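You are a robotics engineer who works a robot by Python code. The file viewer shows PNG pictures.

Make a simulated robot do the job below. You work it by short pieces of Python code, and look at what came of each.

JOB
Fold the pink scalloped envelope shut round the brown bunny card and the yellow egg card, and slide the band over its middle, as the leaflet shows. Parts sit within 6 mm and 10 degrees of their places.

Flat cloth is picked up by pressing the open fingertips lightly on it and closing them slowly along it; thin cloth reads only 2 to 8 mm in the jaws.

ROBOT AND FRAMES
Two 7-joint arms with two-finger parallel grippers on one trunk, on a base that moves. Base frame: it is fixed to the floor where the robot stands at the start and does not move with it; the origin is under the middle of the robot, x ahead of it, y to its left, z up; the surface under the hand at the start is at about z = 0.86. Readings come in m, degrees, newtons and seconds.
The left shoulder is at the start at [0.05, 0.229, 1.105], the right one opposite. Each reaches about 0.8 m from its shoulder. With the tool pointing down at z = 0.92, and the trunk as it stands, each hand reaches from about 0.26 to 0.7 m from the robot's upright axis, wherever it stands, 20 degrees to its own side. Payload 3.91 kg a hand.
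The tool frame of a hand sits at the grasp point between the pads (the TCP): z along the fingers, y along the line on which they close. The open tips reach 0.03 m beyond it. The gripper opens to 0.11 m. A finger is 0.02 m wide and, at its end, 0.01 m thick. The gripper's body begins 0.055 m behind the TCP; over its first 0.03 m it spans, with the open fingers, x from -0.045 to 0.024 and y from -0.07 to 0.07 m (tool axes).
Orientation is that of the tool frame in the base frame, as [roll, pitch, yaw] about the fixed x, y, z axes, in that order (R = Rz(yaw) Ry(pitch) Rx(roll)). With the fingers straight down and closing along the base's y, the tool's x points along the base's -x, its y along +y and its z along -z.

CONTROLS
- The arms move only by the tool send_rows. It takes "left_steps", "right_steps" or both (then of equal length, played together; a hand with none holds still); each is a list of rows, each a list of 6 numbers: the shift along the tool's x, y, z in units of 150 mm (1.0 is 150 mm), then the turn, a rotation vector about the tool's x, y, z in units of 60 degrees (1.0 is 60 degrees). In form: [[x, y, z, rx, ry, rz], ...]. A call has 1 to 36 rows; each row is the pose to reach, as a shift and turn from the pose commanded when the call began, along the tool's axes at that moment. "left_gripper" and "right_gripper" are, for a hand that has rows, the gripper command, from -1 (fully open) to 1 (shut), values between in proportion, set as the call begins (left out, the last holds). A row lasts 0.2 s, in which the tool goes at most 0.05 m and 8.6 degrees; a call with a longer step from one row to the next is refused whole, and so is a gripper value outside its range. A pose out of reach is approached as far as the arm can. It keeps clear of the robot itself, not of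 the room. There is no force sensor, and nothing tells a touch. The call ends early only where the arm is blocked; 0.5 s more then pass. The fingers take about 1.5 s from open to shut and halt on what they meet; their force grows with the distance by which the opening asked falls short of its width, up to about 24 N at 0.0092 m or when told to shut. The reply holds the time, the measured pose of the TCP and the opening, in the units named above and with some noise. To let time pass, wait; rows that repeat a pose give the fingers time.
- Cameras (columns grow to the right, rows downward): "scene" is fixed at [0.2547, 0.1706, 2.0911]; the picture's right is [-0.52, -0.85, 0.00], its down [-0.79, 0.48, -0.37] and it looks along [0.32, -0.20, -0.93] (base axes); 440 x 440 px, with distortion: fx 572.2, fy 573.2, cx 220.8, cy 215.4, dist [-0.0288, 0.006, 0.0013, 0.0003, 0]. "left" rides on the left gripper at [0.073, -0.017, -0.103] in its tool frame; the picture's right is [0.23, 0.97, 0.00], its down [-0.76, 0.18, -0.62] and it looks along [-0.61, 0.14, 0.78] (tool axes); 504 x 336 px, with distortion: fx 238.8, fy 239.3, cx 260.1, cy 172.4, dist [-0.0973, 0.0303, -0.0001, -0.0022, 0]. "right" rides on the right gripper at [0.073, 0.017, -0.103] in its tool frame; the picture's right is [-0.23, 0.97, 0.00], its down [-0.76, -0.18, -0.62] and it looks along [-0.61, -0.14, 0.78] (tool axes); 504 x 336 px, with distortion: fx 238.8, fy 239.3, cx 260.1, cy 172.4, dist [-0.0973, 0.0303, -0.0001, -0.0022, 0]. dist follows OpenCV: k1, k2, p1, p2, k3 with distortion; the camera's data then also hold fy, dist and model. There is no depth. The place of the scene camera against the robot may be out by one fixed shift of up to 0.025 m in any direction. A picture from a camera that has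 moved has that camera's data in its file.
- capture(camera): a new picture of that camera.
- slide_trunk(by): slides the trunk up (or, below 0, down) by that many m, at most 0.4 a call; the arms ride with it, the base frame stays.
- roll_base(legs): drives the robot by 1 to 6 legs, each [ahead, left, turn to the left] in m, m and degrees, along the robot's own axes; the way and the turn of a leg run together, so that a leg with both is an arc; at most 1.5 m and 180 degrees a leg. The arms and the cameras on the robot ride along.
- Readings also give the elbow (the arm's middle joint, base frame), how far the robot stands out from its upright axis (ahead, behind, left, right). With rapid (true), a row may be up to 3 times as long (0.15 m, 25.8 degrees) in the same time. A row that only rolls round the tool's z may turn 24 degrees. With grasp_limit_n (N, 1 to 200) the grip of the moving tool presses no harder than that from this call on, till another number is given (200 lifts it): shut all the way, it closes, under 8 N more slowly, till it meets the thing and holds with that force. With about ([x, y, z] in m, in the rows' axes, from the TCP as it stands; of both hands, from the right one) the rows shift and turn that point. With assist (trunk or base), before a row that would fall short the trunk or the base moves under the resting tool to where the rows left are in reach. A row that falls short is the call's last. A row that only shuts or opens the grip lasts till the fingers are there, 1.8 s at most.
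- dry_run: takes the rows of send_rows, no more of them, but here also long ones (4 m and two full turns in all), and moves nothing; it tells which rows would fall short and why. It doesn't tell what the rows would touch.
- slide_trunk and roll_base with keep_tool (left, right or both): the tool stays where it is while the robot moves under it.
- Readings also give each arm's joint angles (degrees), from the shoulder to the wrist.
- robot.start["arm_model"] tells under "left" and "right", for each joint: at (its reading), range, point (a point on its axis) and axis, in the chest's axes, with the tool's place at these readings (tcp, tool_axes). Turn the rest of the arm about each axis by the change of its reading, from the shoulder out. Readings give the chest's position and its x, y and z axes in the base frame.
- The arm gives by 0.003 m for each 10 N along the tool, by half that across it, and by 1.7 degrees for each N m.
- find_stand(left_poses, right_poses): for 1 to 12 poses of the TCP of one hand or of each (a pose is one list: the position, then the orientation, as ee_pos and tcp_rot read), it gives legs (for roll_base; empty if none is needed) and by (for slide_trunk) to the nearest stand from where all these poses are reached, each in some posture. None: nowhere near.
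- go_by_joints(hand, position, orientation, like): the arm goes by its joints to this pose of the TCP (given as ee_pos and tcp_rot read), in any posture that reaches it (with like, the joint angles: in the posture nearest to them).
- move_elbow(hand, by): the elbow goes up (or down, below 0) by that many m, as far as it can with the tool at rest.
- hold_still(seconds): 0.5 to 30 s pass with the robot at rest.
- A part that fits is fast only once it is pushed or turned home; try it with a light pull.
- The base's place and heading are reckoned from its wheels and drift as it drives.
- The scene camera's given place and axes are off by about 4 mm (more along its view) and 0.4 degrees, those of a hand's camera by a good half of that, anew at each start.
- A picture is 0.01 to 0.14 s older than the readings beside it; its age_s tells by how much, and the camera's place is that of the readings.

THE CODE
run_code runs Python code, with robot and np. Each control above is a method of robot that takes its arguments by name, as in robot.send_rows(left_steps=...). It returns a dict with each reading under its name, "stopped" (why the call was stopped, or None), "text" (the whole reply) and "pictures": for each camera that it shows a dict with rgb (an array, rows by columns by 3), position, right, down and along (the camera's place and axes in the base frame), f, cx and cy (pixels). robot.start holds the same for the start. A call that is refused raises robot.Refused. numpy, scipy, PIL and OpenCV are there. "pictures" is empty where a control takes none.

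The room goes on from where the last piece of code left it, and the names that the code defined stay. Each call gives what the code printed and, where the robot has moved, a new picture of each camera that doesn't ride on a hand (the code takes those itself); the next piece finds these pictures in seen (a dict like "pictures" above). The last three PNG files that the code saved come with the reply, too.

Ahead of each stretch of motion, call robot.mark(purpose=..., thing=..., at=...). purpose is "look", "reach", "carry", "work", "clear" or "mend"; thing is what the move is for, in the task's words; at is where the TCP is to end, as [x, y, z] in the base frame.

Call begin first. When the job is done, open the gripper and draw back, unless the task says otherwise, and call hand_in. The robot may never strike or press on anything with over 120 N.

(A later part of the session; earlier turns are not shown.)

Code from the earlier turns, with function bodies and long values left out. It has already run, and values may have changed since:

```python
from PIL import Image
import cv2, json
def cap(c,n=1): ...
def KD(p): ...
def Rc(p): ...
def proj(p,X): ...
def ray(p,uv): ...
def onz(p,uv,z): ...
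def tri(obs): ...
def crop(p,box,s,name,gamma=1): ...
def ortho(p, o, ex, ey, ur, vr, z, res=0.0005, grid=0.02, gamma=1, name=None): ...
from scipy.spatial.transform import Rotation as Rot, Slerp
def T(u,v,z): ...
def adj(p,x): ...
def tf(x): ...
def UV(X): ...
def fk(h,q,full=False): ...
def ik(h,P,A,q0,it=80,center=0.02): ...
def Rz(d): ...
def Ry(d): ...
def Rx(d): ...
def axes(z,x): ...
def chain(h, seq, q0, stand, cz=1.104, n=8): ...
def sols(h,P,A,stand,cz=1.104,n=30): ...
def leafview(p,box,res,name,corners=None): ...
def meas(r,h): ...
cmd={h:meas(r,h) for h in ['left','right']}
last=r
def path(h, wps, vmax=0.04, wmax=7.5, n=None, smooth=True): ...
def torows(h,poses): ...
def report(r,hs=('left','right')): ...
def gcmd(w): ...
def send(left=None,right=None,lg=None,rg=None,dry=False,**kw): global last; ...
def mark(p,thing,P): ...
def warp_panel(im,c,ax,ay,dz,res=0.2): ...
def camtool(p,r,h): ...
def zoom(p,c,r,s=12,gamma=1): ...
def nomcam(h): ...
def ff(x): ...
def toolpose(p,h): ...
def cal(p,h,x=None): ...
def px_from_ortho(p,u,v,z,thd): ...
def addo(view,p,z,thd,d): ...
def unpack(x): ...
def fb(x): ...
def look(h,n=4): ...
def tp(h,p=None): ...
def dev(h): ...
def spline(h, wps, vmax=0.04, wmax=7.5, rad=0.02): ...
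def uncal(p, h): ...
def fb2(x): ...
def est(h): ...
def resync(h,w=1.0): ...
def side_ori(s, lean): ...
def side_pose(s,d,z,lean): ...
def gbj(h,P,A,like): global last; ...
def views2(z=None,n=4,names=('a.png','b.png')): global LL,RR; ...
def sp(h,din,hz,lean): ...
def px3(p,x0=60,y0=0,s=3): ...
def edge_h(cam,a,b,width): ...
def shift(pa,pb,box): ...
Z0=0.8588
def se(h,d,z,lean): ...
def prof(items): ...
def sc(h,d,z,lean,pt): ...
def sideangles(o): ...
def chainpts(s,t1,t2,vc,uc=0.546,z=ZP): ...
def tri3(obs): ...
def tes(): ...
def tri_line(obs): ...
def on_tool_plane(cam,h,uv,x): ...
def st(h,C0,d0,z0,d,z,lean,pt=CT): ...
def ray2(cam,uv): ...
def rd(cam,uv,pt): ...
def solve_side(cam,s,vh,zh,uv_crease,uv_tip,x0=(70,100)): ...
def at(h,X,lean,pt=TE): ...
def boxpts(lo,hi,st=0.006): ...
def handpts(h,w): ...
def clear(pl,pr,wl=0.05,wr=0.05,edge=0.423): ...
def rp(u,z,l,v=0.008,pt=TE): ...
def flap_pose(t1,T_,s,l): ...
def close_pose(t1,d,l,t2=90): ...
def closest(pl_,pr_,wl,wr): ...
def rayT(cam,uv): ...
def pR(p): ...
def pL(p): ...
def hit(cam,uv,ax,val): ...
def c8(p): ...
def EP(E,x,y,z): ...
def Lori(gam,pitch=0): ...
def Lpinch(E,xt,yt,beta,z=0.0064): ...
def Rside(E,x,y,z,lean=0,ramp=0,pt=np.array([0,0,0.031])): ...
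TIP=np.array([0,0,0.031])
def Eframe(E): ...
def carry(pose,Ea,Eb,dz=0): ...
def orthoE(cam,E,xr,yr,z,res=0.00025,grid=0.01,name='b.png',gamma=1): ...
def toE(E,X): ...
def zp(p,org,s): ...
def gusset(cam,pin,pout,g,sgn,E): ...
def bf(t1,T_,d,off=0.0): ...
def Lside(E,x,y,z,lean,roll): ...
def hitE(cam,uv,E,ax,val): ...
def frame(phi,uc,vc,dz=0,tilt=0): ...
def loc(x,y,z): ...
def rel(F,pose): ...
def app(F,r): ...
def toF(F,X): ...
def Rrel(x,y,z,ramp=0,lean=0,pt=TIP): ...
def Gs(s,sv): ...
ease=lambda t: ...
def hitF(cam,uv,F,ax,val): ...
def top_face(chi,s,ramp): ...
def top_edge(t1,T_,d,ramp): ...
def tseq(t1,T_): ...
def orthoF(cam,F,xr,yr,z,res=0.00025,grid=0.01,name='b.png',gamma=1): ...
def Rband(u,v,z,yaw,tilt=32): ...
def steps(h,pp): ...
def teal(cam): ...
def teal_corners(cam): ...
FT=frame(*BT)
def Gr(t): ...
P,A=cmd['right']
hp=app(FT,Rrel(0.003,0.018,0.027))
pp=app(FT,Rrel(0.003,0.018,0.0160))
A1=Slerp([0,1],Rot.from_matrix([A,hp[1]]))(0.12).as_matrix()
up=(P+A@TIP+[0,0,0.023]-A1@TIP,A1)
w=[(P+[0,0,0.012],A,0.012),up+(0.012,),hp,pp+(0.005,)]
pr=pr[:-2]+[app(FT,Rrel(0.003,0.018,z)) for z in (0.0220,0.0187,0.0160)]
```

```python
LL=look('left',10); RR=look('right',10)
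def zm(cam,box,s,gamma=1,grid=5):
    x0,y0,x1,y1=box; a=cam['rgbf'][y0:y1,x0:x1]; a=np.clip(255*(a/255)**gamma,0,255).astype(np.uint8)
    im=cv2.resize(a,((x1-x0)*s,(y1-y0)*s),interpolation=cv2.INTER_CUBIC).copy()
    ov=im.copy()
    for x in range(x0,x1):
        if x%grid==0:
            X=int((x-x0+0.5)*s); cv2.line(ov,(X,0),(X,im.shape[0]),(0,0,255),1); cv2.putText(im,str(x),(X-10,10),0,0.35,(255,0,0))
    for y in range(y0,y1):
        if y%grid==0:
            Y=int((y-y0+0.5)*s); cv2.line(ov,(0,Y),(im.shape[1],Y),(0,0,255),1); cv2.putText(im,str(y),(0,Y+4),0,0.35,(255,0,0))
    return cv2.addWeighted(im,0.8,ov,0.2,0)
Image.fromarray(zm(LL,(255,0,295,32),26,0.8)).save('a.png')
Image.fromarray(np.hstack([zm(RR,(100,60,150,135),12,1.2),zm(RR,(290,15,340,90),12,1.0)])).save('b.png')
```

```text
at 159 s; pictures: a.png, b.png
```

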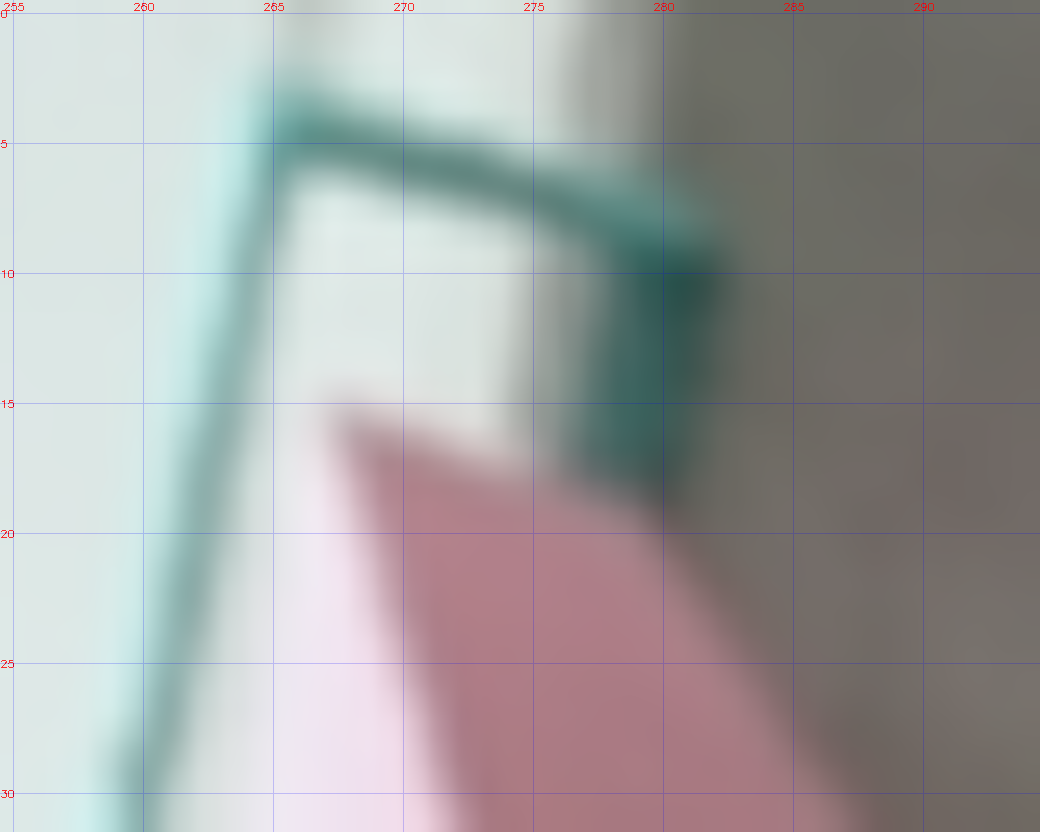

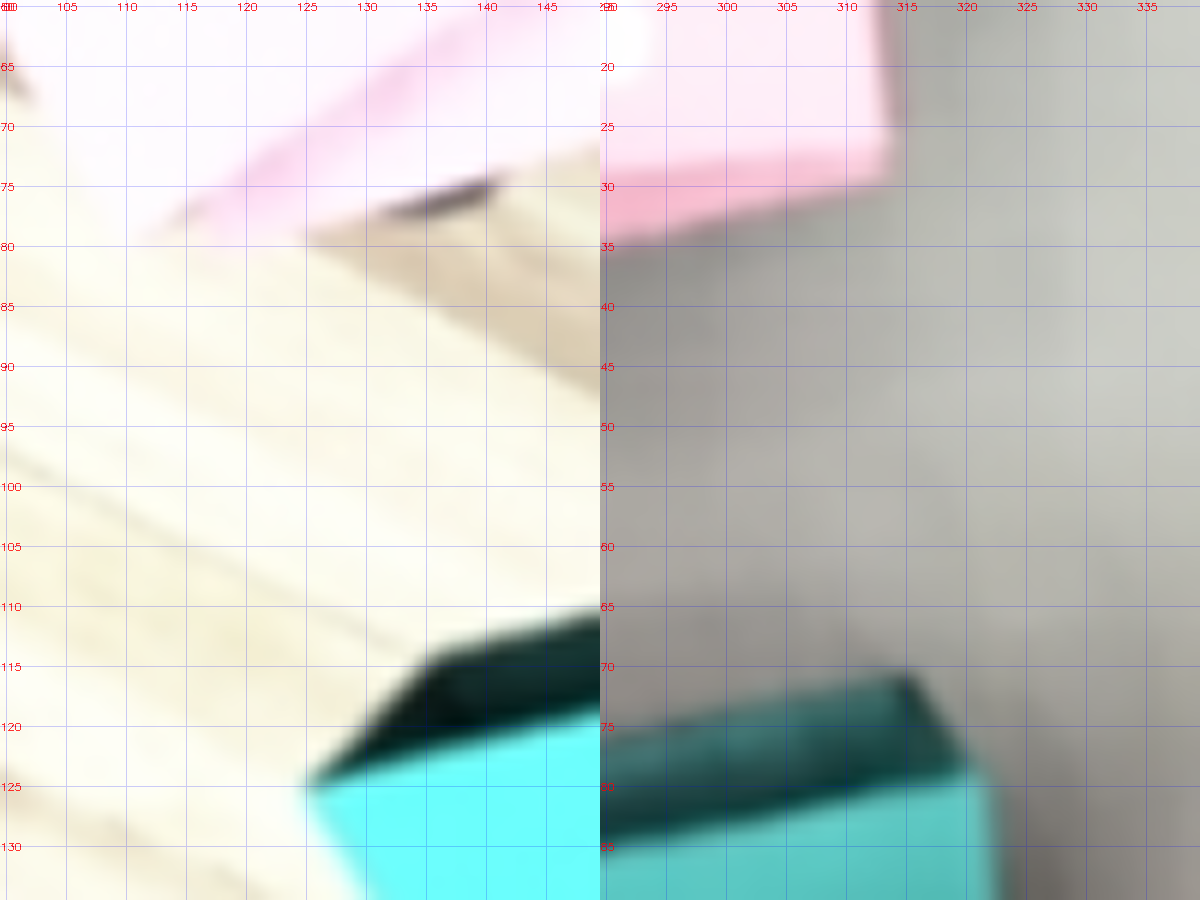

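```python
c=dict(RR); a=RR['rgbf']; ch_=np.clip(128+6*(a[...,2]-a[...,1]),0,255); c['rgbf']=np.dstack([ch_]*3)
Image.fromarray(zm(c,(85,35,150,95),14,1.0)).save('b.png')
print('R band top',[hitF(RR,np.array(p),FT,2,0.0172) for p in [(124.3,125.0),(321.5,78.7)]],'bot',[hitF(RR,np.array(p),FT,2,0.0005) for p in [(135.2,113.6),(315.8,70.2)]])
for z in (0.014,0.0155,0.017):
    print('R env',z,[hitF(RR,np.array(p),FT,2,z-0.001) for p in [(111.0,80.0),(64.0,0.5)]],[hitF(RR,np.array(p),FT,2,z) for p in [(313.6,26.8),(312.2,0.5)]], 'side wall',[hitF(RR,np.array(p),FT,2,z-0.0022) for p in [(117,80.8),(313.0,29.6)]])
print('L band',[hitF(LL,np.array(p),FT,0,-0.0222) for p in [(264.6,3.3),(282.7,7.9),(259.3,28)]])
print('L env',[hitF(LL,np.array(p),FT,0,-0.0497) for p in [(267.0,14.6),(279.6,19.0)]])
print('L env near-left',[hitF(LL,pL(p),FT,0,-0.199) for p in [(655,153),(742,186)]])
```

```text
R band top [array([-23.4, -65.1,  17.2]), array([-23.2,  60.8,  17.2])] bot [array([-23.4, -64.8,   0.5]), array([-23.3,  60.8,   0.5])]
R env 0.014 [array([-50.5, -59.5,  13. ]), array([-91.4, -59.4,  13. ])] [array([-49.9,  59.8,  14. ]), array([-61.7,  60.5,  14. ])] side wall [array([-48.9, -57. ,  11.8]), array([-48.3,  59.7,  11.8])]
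R env 0.0155 [array([-50.7, -58.5,  14.5]), array([-91.2, -58.4,  14.5])] [array([-50.2,  59.6,  15.5]), array([-61.8,  60.2,  15.5])] side wall [array([-49.2, -56. ,  13.3]), array([-48.6,  59.5,  13.3])]
R env 0.017 [array([-51. , -57.4,  16. ]), array([-91. , -57.4,  16. ])] [array([-50.4,  59.3,  17. ]), array([-62. ,  59.9,  17. ])] side wall [array([-49.4, -55. ,  14.8]), array([-48.8,  59.2,  14.8])]
L band [array([-22.2, -65.6,  18.8]), array([-22.2, -65.9,   1.1]), array([-22.2, -43.7,  19.1])]
L env [array([-49.7, -58.6,  15.4]), array([-49.7, -57.8,   3.9])]
L env near-left [array([-199. ,  -57.6,   14.7]), array([-199. ,  -56.5,    3.4])]
at 159 s; pictures: b.png
```

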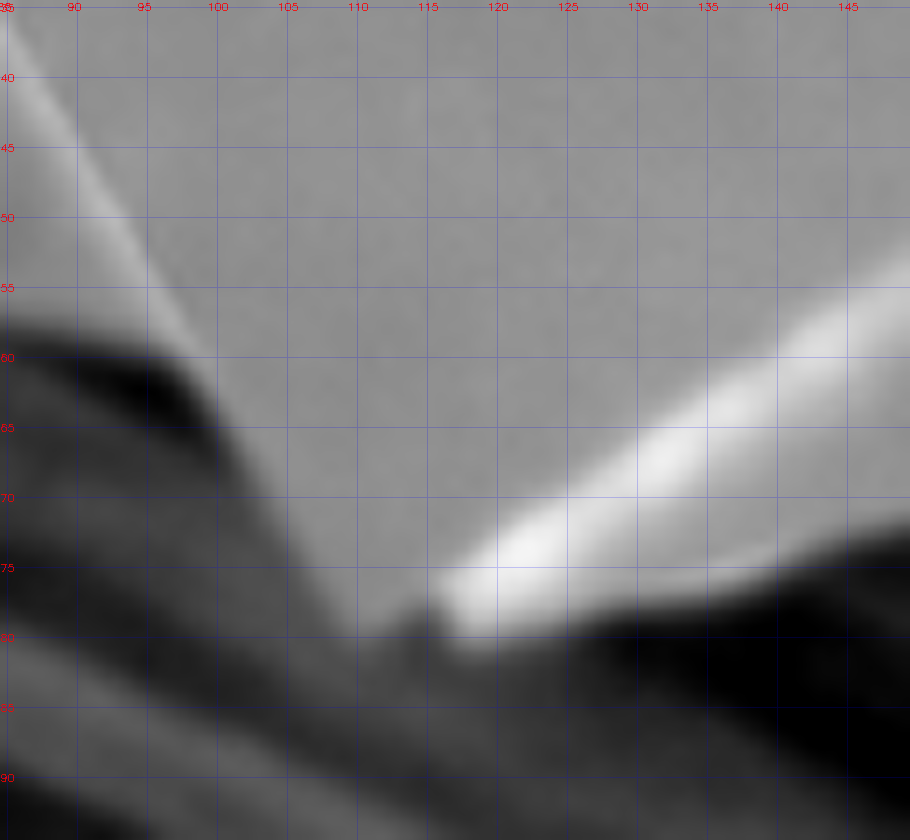

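```python
L0=(cmd['left'][0].copy(),cmd['left'][1].copy())
PIV=FT[0]+FT[1]@loc(-0.0495,-0.060,0.008)
def Lins(dx,dy,dz=0,yaw=0):
    R_=Rz(yaw); return PIV+R_@(L0[0]-PIV)+FT[1]@loc(dx,dy,dz), R_@L0[1]
pl=[Lins(0.0235*s,-0.002*s,0,2.5*s) for s in (0.25,0.6,0.88,1.0)]
mark('work','band',pl[-1][0])
send(left=pl)
LL=look('left',8); RR=look('right',8)
def chroma(cam):
    c=dict(cam); a=cam['rgbf']; c['rgbf']=np.clip(np.dstack([a[...,0]*0.6+2.5*(a[...,2]-a[...,1]),a[...,1]*0.6,a[...,2]*0.6+2.5*(a[...,2]-a[...,1])]),0,255); return c
def shots():
    Image.fromarray(zm(LL,(255,0,295,32),20,0.8)).save('a.png')
    Image.fromarray(np.hstack([zm(chroma(RR),(105,95,150,140),14,1.0),zm(RR,(292,45,337,90),14,1.0)])).save('b.png')
shots()
```

```text
left uvz [300.8 160.4 866.4] d [-9.  19.2 -1.4] drot [ 0.   -0.14 -2.2 ] w 0.0101 q [ -48.   67.  -20.  138. -129.  -28. -117.]
t 159.9 stopped None chest [0.048, -0.0146, 1.1065]
at 160 s; pictures: scene, a.png, b.png
```

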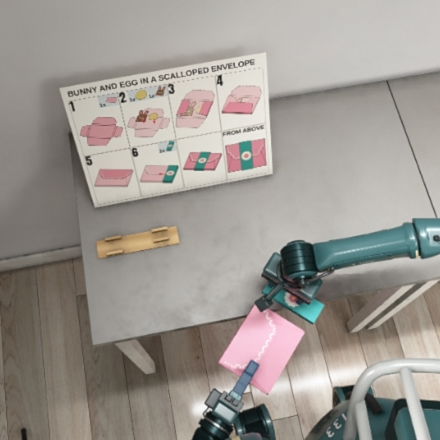

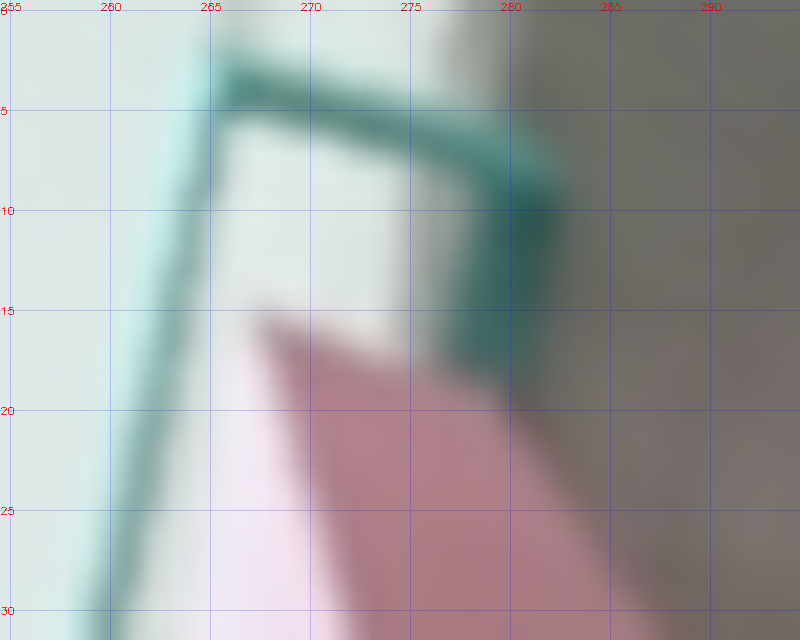

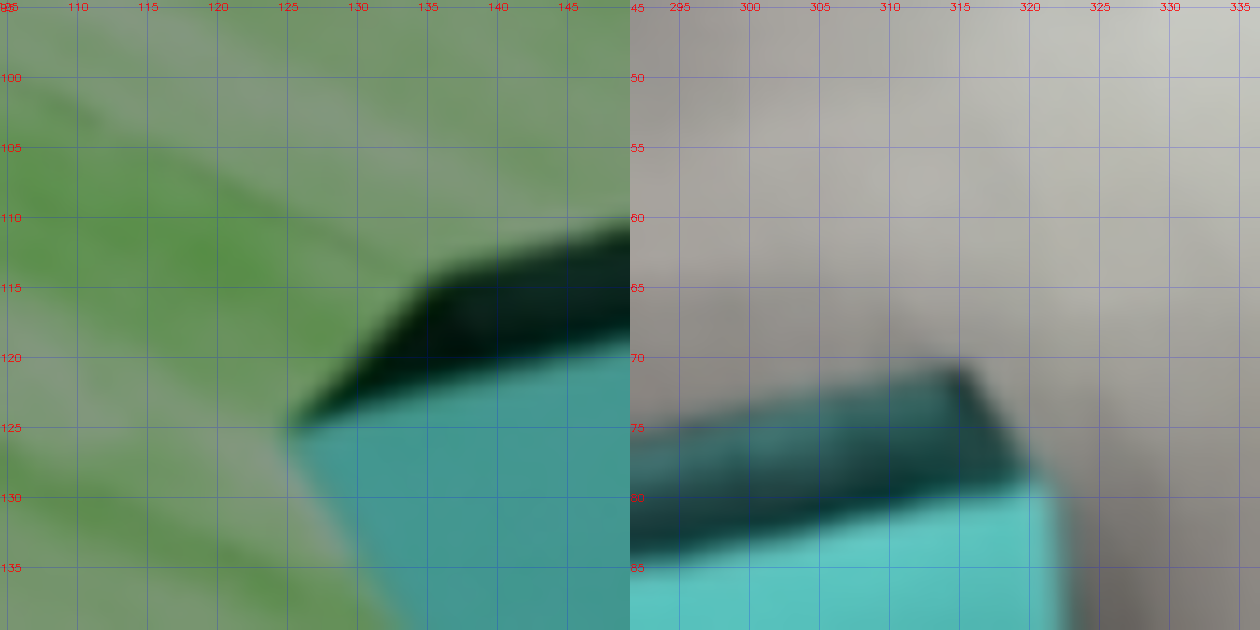

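```python
print(last['text'][:900])
```

```text
t: 159.9
left_ee_pos: [0.3369, 0.052, 0.8664]
left_tcp_rot: [-89.9, 0.1, -154.0]
left_grip_width: 0.0101
left_joint angles: [-47.6, 67.1, -19.9, 137.9, -129.3, -27.6, -116.6]
left_elbow: [0.1883, 0.4797, 1.0064]
left hand out of reach, approached as far as the arm can: row 1 (row 1: the arm would meet the robot's body; short by 0.004 m and 0.0 degrees)
right_ee_pos: [0.4394, -0.1096, 0.9079]
right_tcp_rot: [180.0, 0.2, 115.8]
right_grip_width: 0.0575
right_joint angles: [104.3, 7.0, -107.4, 95.3, -76.9, 73.8, -50.7]
right_elbow: [0.3021, -0.3658, 1.1784]
left joints allow a turn about the tool's z of: [80.0, -300.0]
trunk travel left (down, up): [-0.325, 0.178]
robot x, y, heading: [0.0455, -0.0104, -19.4]
stands out: [0.457, 0.295, 0.584, 0.304]
chest position: [0.048, -0.0146, 1.1065]
chest axes: [[0.9449, -0.3272, 0.0004], [0.3272, 0.9449, 0.0001], [-0.0004, 0.0, 1.0]]
at 160 s; pictures: none, as the robot has not moved
```

```python
resync('left',1.0)
print(toF(FT,cmd['left'][0]),toF(FT,L0[0]))
def tryL(name,pl):
    print(name,end=': '); send(left=pl,dry=True)
tryL('straight',[Lins(d,0) for d in np.linspace(0.008,0.126,20)])
tryL('straight,-3',[Lins(d,-0.003*min(1,d/0.02)) for d in np.linspace(0.008,0.126,20)])
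tryL('straight,-5',[Lins(d,-0.005*min(1,d/0.02)) for d in np.linspace(0.008,0.126,20)])
tryL('yaw-2.5',[Lins(d,-0.003*min(1,d/0.02),0,-2.5*min(1,d/0.02)) for d in np.linspace(0.008,0.03,5)])
tryL('yaw+2.5 late',[Lins(0.008,0),Lins(0.016,0),Lins(0.0235,-0.002),Lins(0.0235,-0.002,0,2.5)])
tryL('yaw+2.5',[Lins(0.0235*s,-0.002*s,0,2.5*s) for s in (0.25,0.6,0.88,1.0)])
tryL('one',[Lins(0.0235,-0.002,0,2.5)])
```

```text
[-187.1   -3.6    7.8] [-189.    -2.5    9. ]
straight: 20 rows: left hand would fall short: row 1 (row 1: the arm would meet the robot's body; short by 0.004 m and 0.0 degrees; another posture of the arm reaches the last pose; with assist the robot looks for a place from which the rows are in reach)
straight,-3: 20 rows: left hand would fall short: row 1 (row 1: the arm would meet the robot's body; short by 0.005 m and 0.0 degrees; another posture of the arm reaches the last pose; with assist the robot looks for a place from which the rows are in reach)
straight,-5: 20 rows: left hand would fall short: row 1, 2, 3 (row 1: the arm would meet the robot's body; short by 0.005 m and 0.0 degrees; another posture of the arm reaches the last pose; with assist the robot looks for a place from which the rows are in reach)
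yaw-2.5: 5 rows: every row is in reach
yaw+2.5 late: 4 rows: left hand would fall short: row 1 (row 1: the arm would meet the robot's body; short by 0.004 m and 0.0 degrees; another posture of the arm reaches the last pose; with assist the robot looks for a place from which the rows are in reach)
yaw+2.5: 4 rows: left hand would fall short: row 1, 2, 3, 4 (row 1: the arm would meet the robot's body; short by 0.003 m and 0.0 degrees; another posture of the arm reaches the last pose; with assist the robot looks for a place from which the rows are in reach)
one: 1 rows: left hand would fall short: row 1 (row 1: the arm would meet the robot's body; short by 0.02 m and 2.0 degrees; another posture of the arm reaches the last pose; with assist the robot looks for a place from which the rows are in reach)
at 160 s; pictures: scene
```

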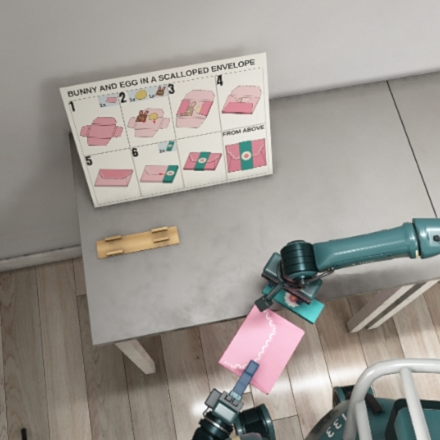

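```python
mark('work','band',cmd['left'][0])
r=robot.roll_base(legs=[[-0.04,0.0,0.0]],keep_tool='both')
last=r; print(r['text'][:1200])
views2(n=4)
for h in ('left','right'):
    Pe,Ae=est(h); print(h,toF(FT,Pe+Ae@TIP),toF(FT,cmd[h][0]+cmd[h][1]@TIP),np.round(np.degrees(Rot.from_matrix(cmd[h][1].T@Ae).as_rotvec()),2))
```

```text
t: 161.5
left_ee_pos: [0.3372, 0.052, 0.8663]
left_tcp_rot: [-89.9, 0.2, -154.0]
left_grip_width: 0.0101
left_joint angles: [-36.7, 64.9, -21.2, 135.6, -127.3, -21.0, -112.2]
left_elbow: [0.1596, 0.4861, 0.9862]
right_ee_pos: [0.4384, -0.1092, 0.9076]
right_tcp_rot: [180.0, 0.2, 115.8]
right_grip_width: 0.0575
right_joint angles: [103.6, 5.6, -107.9, 86.3, -75.0, 74.9, -58.4]
right_elbow: [0.2657, -0.3455, 1.17]
trunk travel left (down, up): [-0.324, 0.179]
robot x, y, heading: [0.0119, 0.0006, -19.3]
stands out: [0.496, 0.295, 0.579, 0.302]
chest position: [0.0107, 0.0001, 1.104]
chest axes: [[0.9448, -0.3276, 0.0004], [0.3276, 0.9448, 0.0001], [-0.0004, 0.0, 1.0]]
left [-156.    -3.2    7.7] [-156.1   -3.5    7.9] [-0.03  0.03  0.07]
right [ 1.5 17.7 18. ] [ 3. 18. 16.] [ 0.   -0.22 -0.1 ]
at 162 s; pictures: scene, a.png
```

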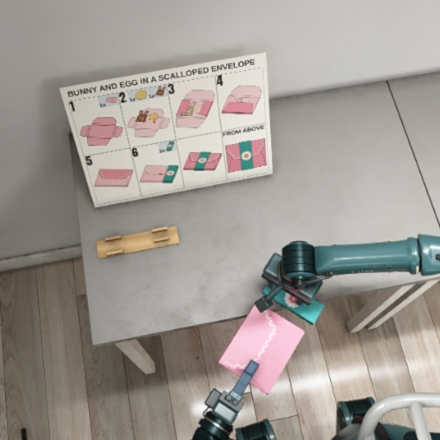

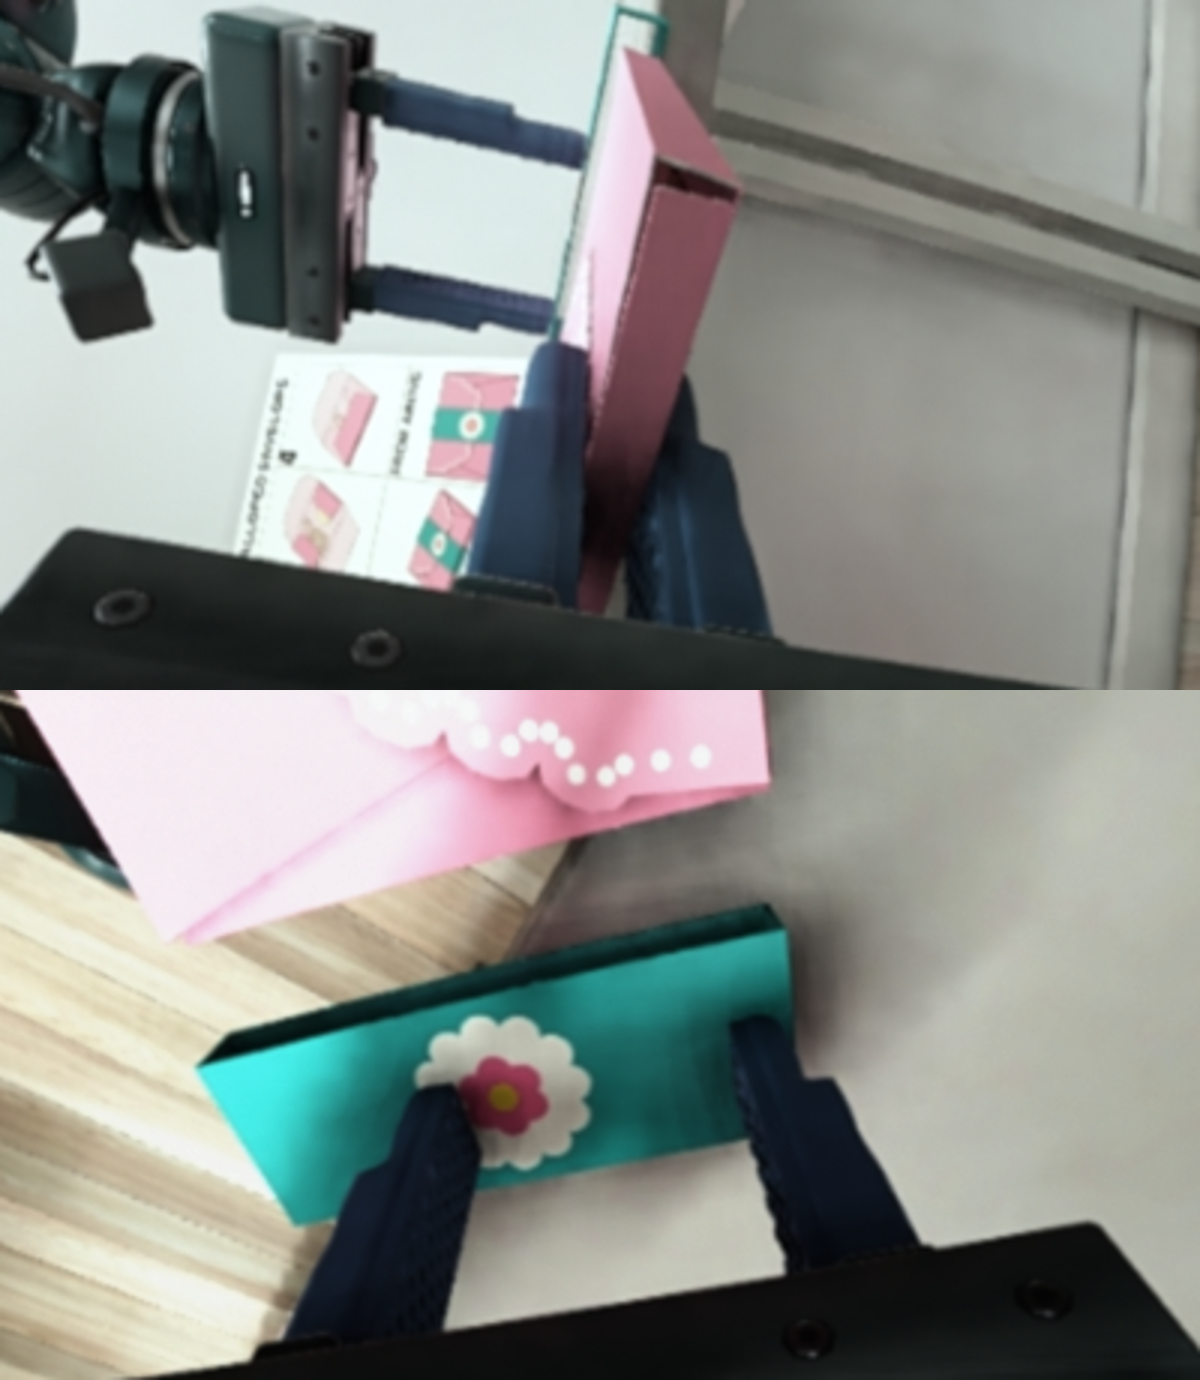

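```python
LL=look('left',8); RR=look('right',8)
Image.fromarray(zm(LL,(255,0,295,32),20,0.8)).save('a.png')
Image.fromarray(np.hstack([zm(chroma(RR),(100,65,150,135),12,1.0),zm(RR,(292,20,342,90),12,1.0)])).save('b.png')
L0=(cmd['left'][0].copy(),cmd['left'][1].copy())
PIV=FT[0]+FT[1]@loc(-0.048,-0.060,0.008)
tryL('in',[Lins(0.021*s,-0.005*s,0,2.5*s) for s in (0.25,0.6,0.88,1.0)]+[Lins(d,-0.008) for d in np.linspace(0.03,0.126,6)])
```

```text
in: 10 rows: every row is in reach
at 162 s; pictures: scene, a.png, b.png
```

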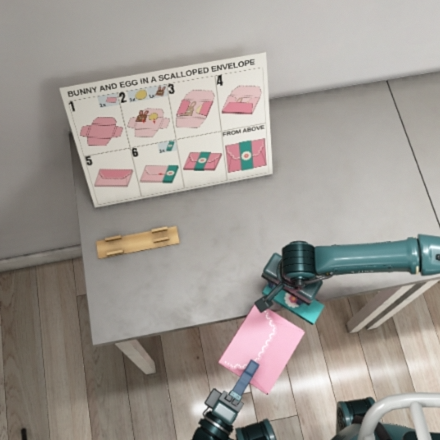

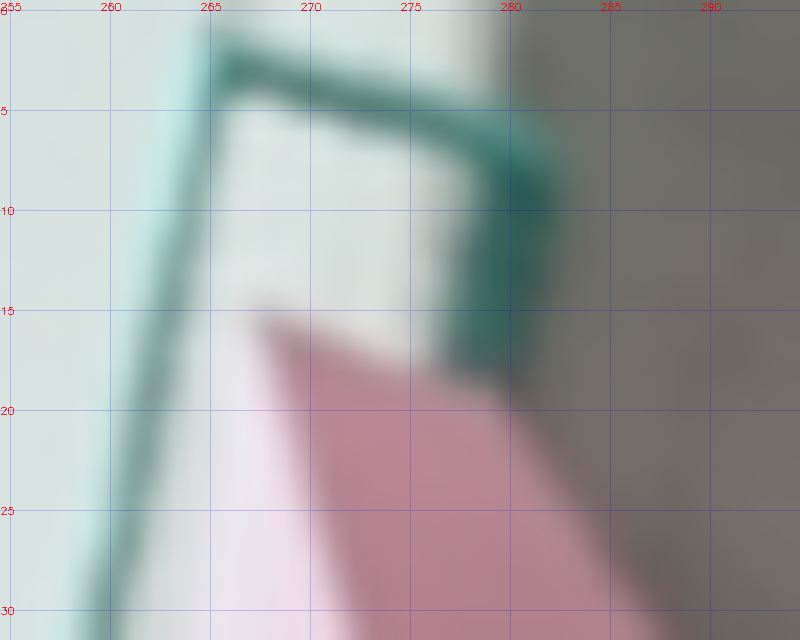

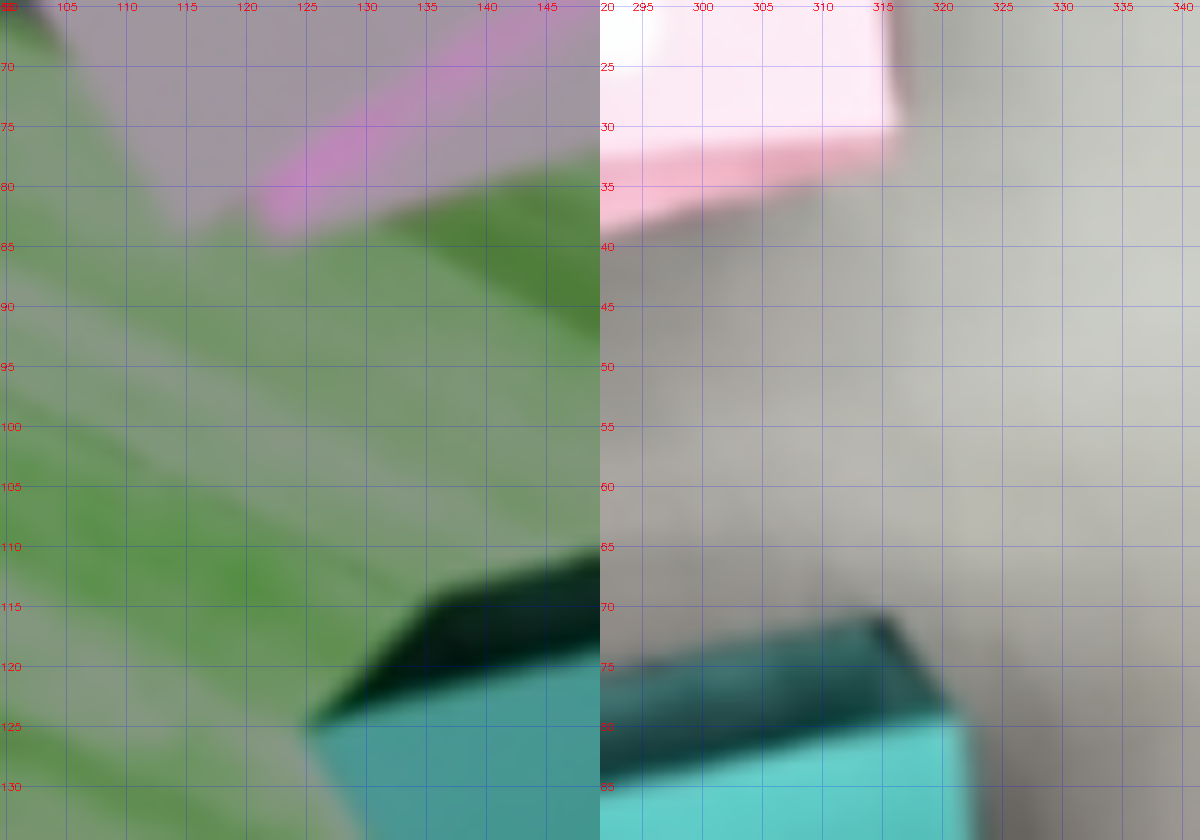

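```python
bt=[hitF(RR,np.array(p),FT,2,0.0172) for p in [(124.3,125.0),(321.5,78.7)]]
en=hitF(RR,np.array((114.6,84.6)),FT,2,0.0142); ef=hitF(RR,np.array((316.2,30.2)),FT,2,0.0153); eb=hitF(RR,np.array((317.6,28.0)),FT,2,0.003)
sw=[hitF(RR,np.array(p),FT,2,0.0131) for p in [(122.3,85.2),(315.5,33.4)]]
print('band',bt,'env near',en,'far',ef,'far base',eb,'side wall',sw)
lb=[hitF(LL,np.array(p),FT,0,-0.0240) for p in [(264.8,1.5),(282.8,6.5)]]; le=[hitF(LL,np.array(p),FT,0,-0.0485) for p in [(267.0,14.6),(279.6,19.0)]]
print('L band',lb,'env',le)
gap=bt[0][0]-sw[0][0]; print('gap',gap,'near offs R',en[1]-bt[0][1],'L',le[0][1]-lb[0][1])
dx1=(gap-3.0)/1000; dy1=-((en[1]-bt[0][1])-3.6)/1000
print(dx1,dy1)
pl=[Lins(dx1*s,dy1*s,0,2.5*s) for s in (0.25,0.6,0.88,1.0)]
mark('work','band',pl[-1][0])
send(left=pl); print([l for l in last['text'].split('\n') if 'reach' in l])
LL=look('left',8); RR=look('right',8); shots()
```

```text
band [array([-24.5, -66. ,  17.2]), array([-24.4,  59.9,  17.2])] env near [-48.8 -59.1  14.2] far [-49.5  59.8  15.3] far base [-48.4  62.8   3. ] side wall [array([-47.1, -55.4,  13.1]), array([-47.7,  59.6,  13.1])]
L band [array([-24. , -66.9,  18.1]), array([-24. , -66.8,   0.7])] env [array([-48.5, -58.5,  14.6]), array([-48.5, -57.8,   3.1])]
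gap 22.6 near offs R 6.899999999999999 L 8.400000000000006
0.019600000000000003 -0.0032999999999999987
left uvz [306.6 141.3 867.1] d [-0.   0.4  0.5] drot [-0.06 -0.03 -0.32] w 0.0101 q [ -35.   55.  -21.  137. -126.  -13. -118.]
t 162.6 stopped None chest [0.011, 0.0002, 1.104]
[]
at 163 s; pictures: scene, a.png, b.png
```

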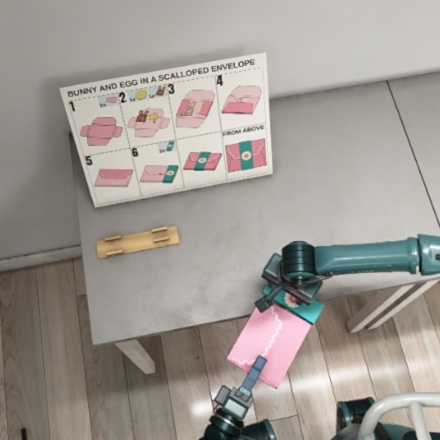

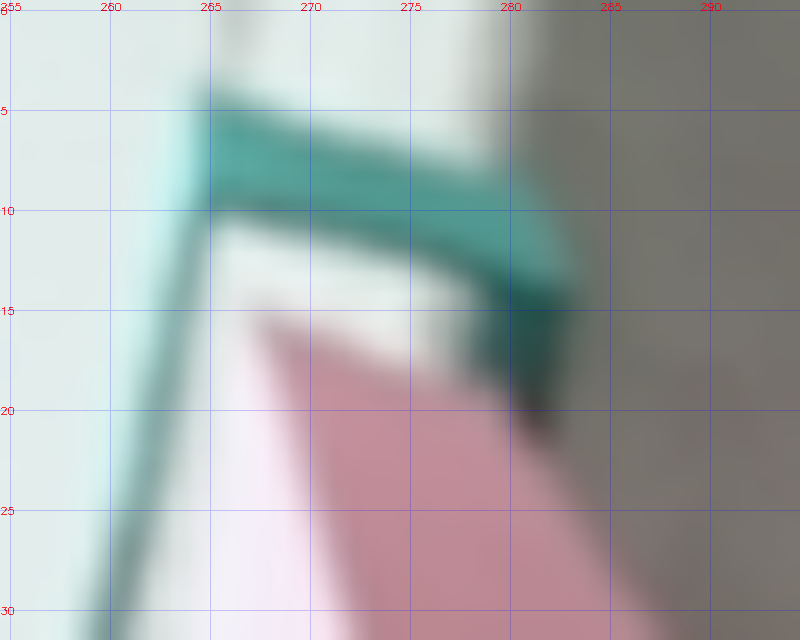

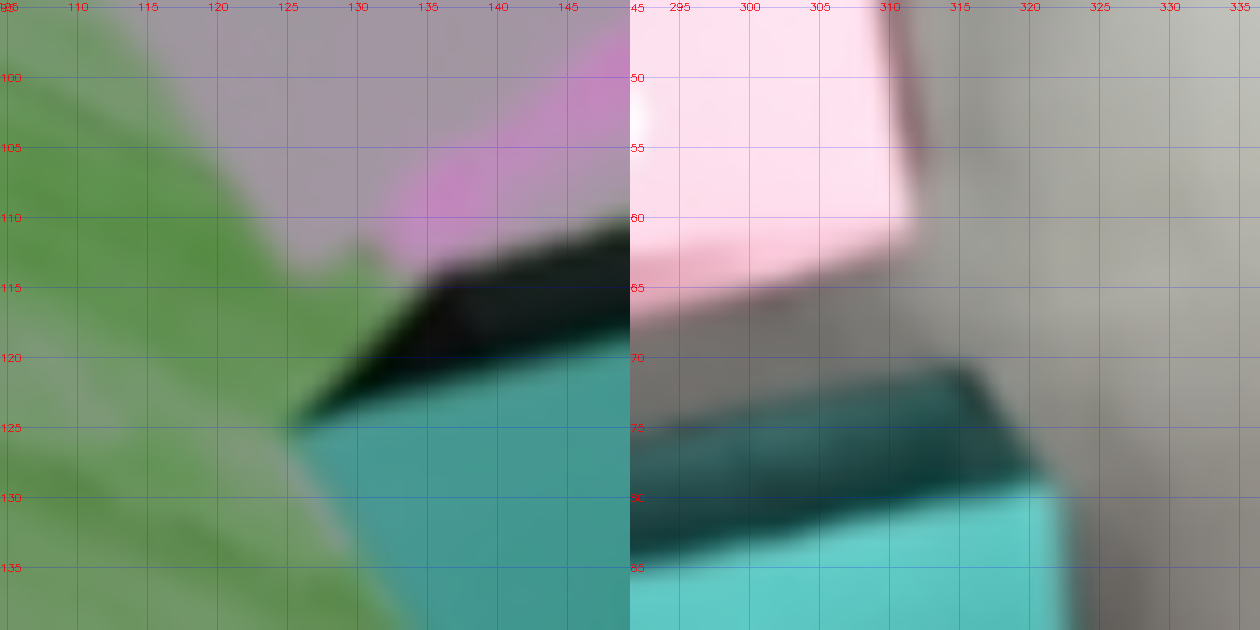

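```python
bt=[hitF(RR,np.array(p),FT,2,0.0172) for p in [(124.3,125.0),(321.5,78.7)]]
for zz in (0.0142,0.0150):
    en=hitF(RR,np.array((125.6,114.8)),FT,2,zz); ef=hitF(RR,np.array((311.6,60.0)),FT,2,zz+0.0011); eb=hitF(RR,np.array((312.8,56.0)),FT,2,zz-0.0112)
    sw=[hitF(RR,np.array(p),FT,2,zz-0.0011) for p in [(133.3,115.0),(311.5,62.4)]]
    print('band',bt,'env near',en,'far',ef,'far base',eb,'side wall',sw)
lb=[hitF(LL,np.array(p),FT,0,-0.0244) for p in [(264.8,9.8),(263.3,9.0),(283.3,14.0),(261.0,24.5)]]; le=[hitF(LL,np.array(p),FT,0,-0.0290) for p in [(267.0,14.6),(279.6,19.0)]]
print('L band inner-top, outer-top, outer-bottom',lb,'env',le)
```

```text
band [array([-24.5, -66.1,  17.2]), array([-24.6,  59.8,  17.2])] env near [-29.7 -63.4  14.2] far [-35.4  55.7  15.3] far base [-34.1  58.4   3. ] side wall [array([-28. , -59.3,  13.1]), array([-33.5,  55.8,  13.1])]
band [array([-24.5, -66.1,  17.2]), array([-24.6,  59.8,  17.2])] env near [-30.  -62.9  15. ] far [-35.6  55.5  16.1] far base [-34.4  58.3   3.8] side wall [array([-28.3, -58.7,  13.9]), array([-33.7,  55.7,  13.9])]
L band inner-top, outer-top, outer-bottom [array([-24.4, -65.4,  17.2]), array([-24.4, -65.7,  18.6]), array([-24.4, -66. ,   0.7]), array([-24.4, -53.3,  17.9])] env [array([-29. , -62.7,  14.7]), array([-29. , -62. ,   3.2])]
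at 163 s; pictures: none, as the robot has not moved
```

```python
L0=(cmd['left'][0].copy(),cmd['left'][1].copy())
PIV=FT[0]+FT[1]@loc(-0.0297,-0.0633,0.008)
ks=[(3.5,0,0,0),(6.3,-0.2,-0.1,0),(7.4,-1.2,-0.4,0),(7.9,-1.5,-0.5,-0.3),(8.8,-1.5,-0.5,-1.0),(10.5,-1.5,-0.5,-1.8),(13.5,-1.4,-0.5,-2.4),(17,-1.3,-0.5,-2.65)]
pl=[Lins(a/1000,b/1000,c/1000,y) for a,b,c,y in ks]
mark('work','band',pl[-1][0])
send(left=pl); print([l for l in last['text'].split('\n') if 'reach' in l])
views2(n=4)
Image.fromarray(np.hstack([zm(chroma(RR),(100,85,150,140),12,1.0),zm(RR,(292,40,342,95),12,1.0)])).save('b.png')
print(last['left_grip_width'])
```

```text
left uvz [324.6 131.6 866.6] d [0.5 0.8 0.5] drot [-0.06  0.11  0.03] w 0.0101 q [ -27.   55.  -25.  135. -126.  -10. -116.]
t 164.5 stopped None chest [0.0111, 0.0002, 1.104]
[]
0.0101
at 165 s; pictures: scene, a.png, b.png
```

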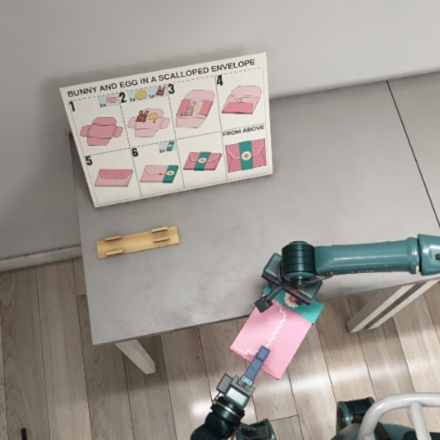

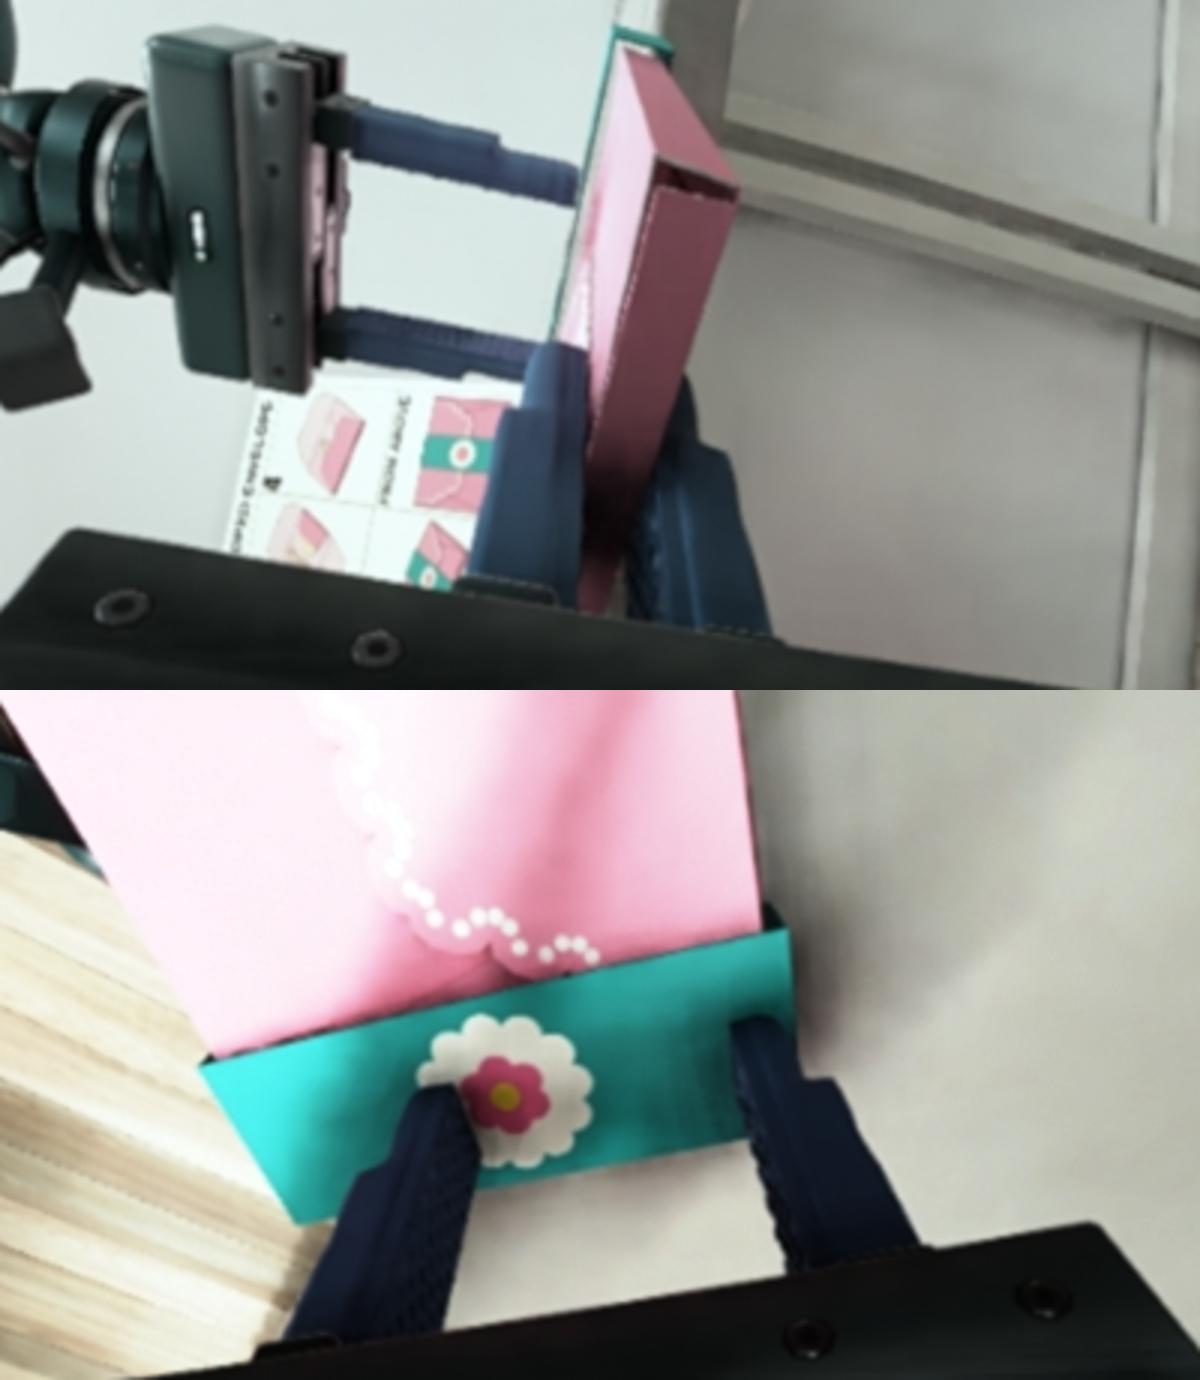

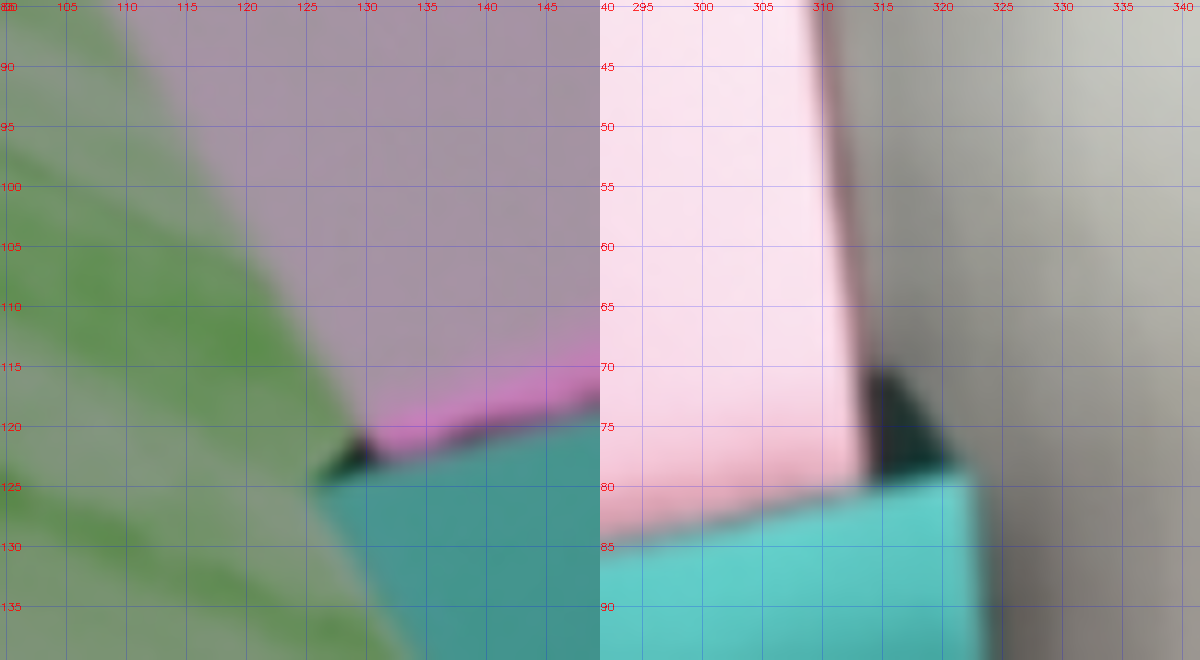

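```python
print('near',[hitF(RR,pR(p),FT,2,0.0140) for p in [(2,702),(82,836),(205,1043)]])
print('far',[hitF(RR,pR(p),FT,2,0.0151) for p in [(732,693),(760,925)]])
print('band',[hitF(RR,pR(p),FT,2,0.0172) for p in [(198,1066),(786,928),(297,1226)]],'flower',hitF(RR,pR((505,1097)),FT,2,0.0178))
im=orthoF(RR,FT,(-0.11,0.04),(-0.08,0.08),0.0135,res=0.0002,gamma=2.0,name='a.png')
Pe,Ae=est('left'); print(toF(FT,Pe+Ae@TIP))
```

```text
near [array([-91.7, -62.6,  14. ]), array([-70.6, -62.9,  14. ]), array([-27.6, -62.9,  14. ])]
far [array([-63.9,  55.2,  15.1]), array([-25.2,  55.5,  15.1])]
band [array([-24.2, -65.2,  17.2]), array([-24.3,  60. ,  17.2]), array([ 22. , -65.5,  17.2])] flower [-1.5 -2.6 17.8]
[-119.3   -7.2    7.1]
at 165 s; pictures: a.png
```

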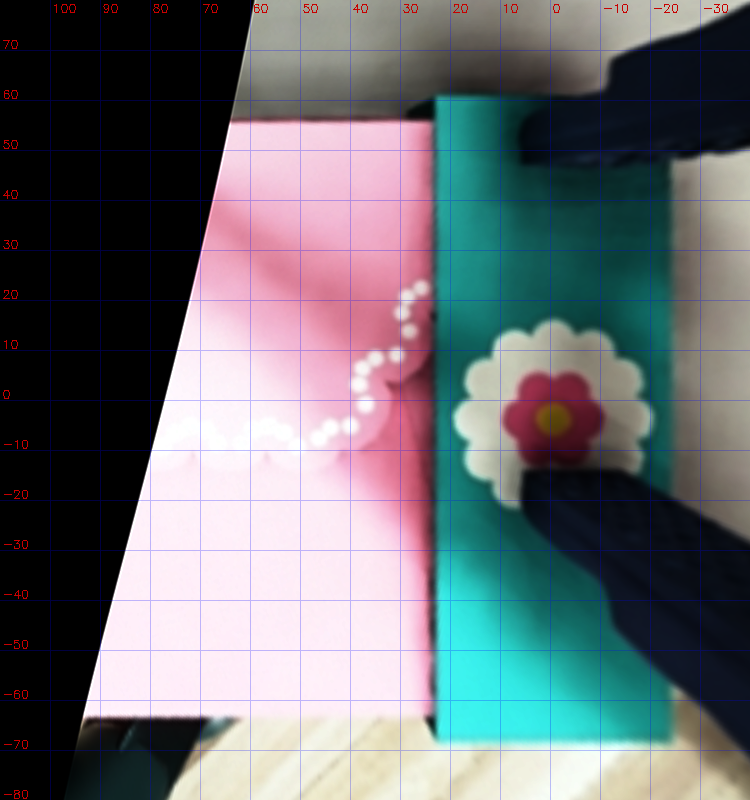

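```python
L0=(cmd['left'][0].copy(),cmd['left'][1].copy())
n=10
pl=[Lins(0.0858*(0.6*ease(k/n)+0.4*k/n),-0.0007*min(1,k/2),0,0) for k in range(1,n+1)]
clear(pl,[cmd['right']],0.01,0.058)
r=send(left=pl,dry=True)
mark('work','band',pl[-1][0])
send(left=pl); print([l for l in last['text'].split('\n') if 'reach' in l])
views2(n=4)
im=orthoF(RR,FT,(-0.11,0.09),(-0.08,0.08),0.0140,res=0.00022,gamma=1.6,name='b.png')
Pe,Ae=est('left'); print(toF(FT,Pe+Ae@TIP),last['left_grip_width'])
```

```text
hands,tableL,tableR,leaflet [(107, 999, 16, 224), (100, 999, 16, 224), (91, 999, 16, 224), (80, 999, 16, 224), (69, 999, 16, 224), (58, 999, 16, 224), (47, 999, 16, 224), (38, 999, 16, 224), (31, 999, 16, 224), (26, 999, 16, 224)]
10 rows: every row is in reach
left uvz [385.1  71.5 866.8] d [0.9 1.9 0.7] drot [0.01 0.04 0.03] w 0.0101 q [ -13.   33.  -28.  128. -129.   10. -119.]
t 166.9 stopped None chest [0.011, 0.0002, 1.104]
[]
[-33.8  -7.    6.9] 0.0101
at 167 s; pictures: scene, a.png, b.png
```

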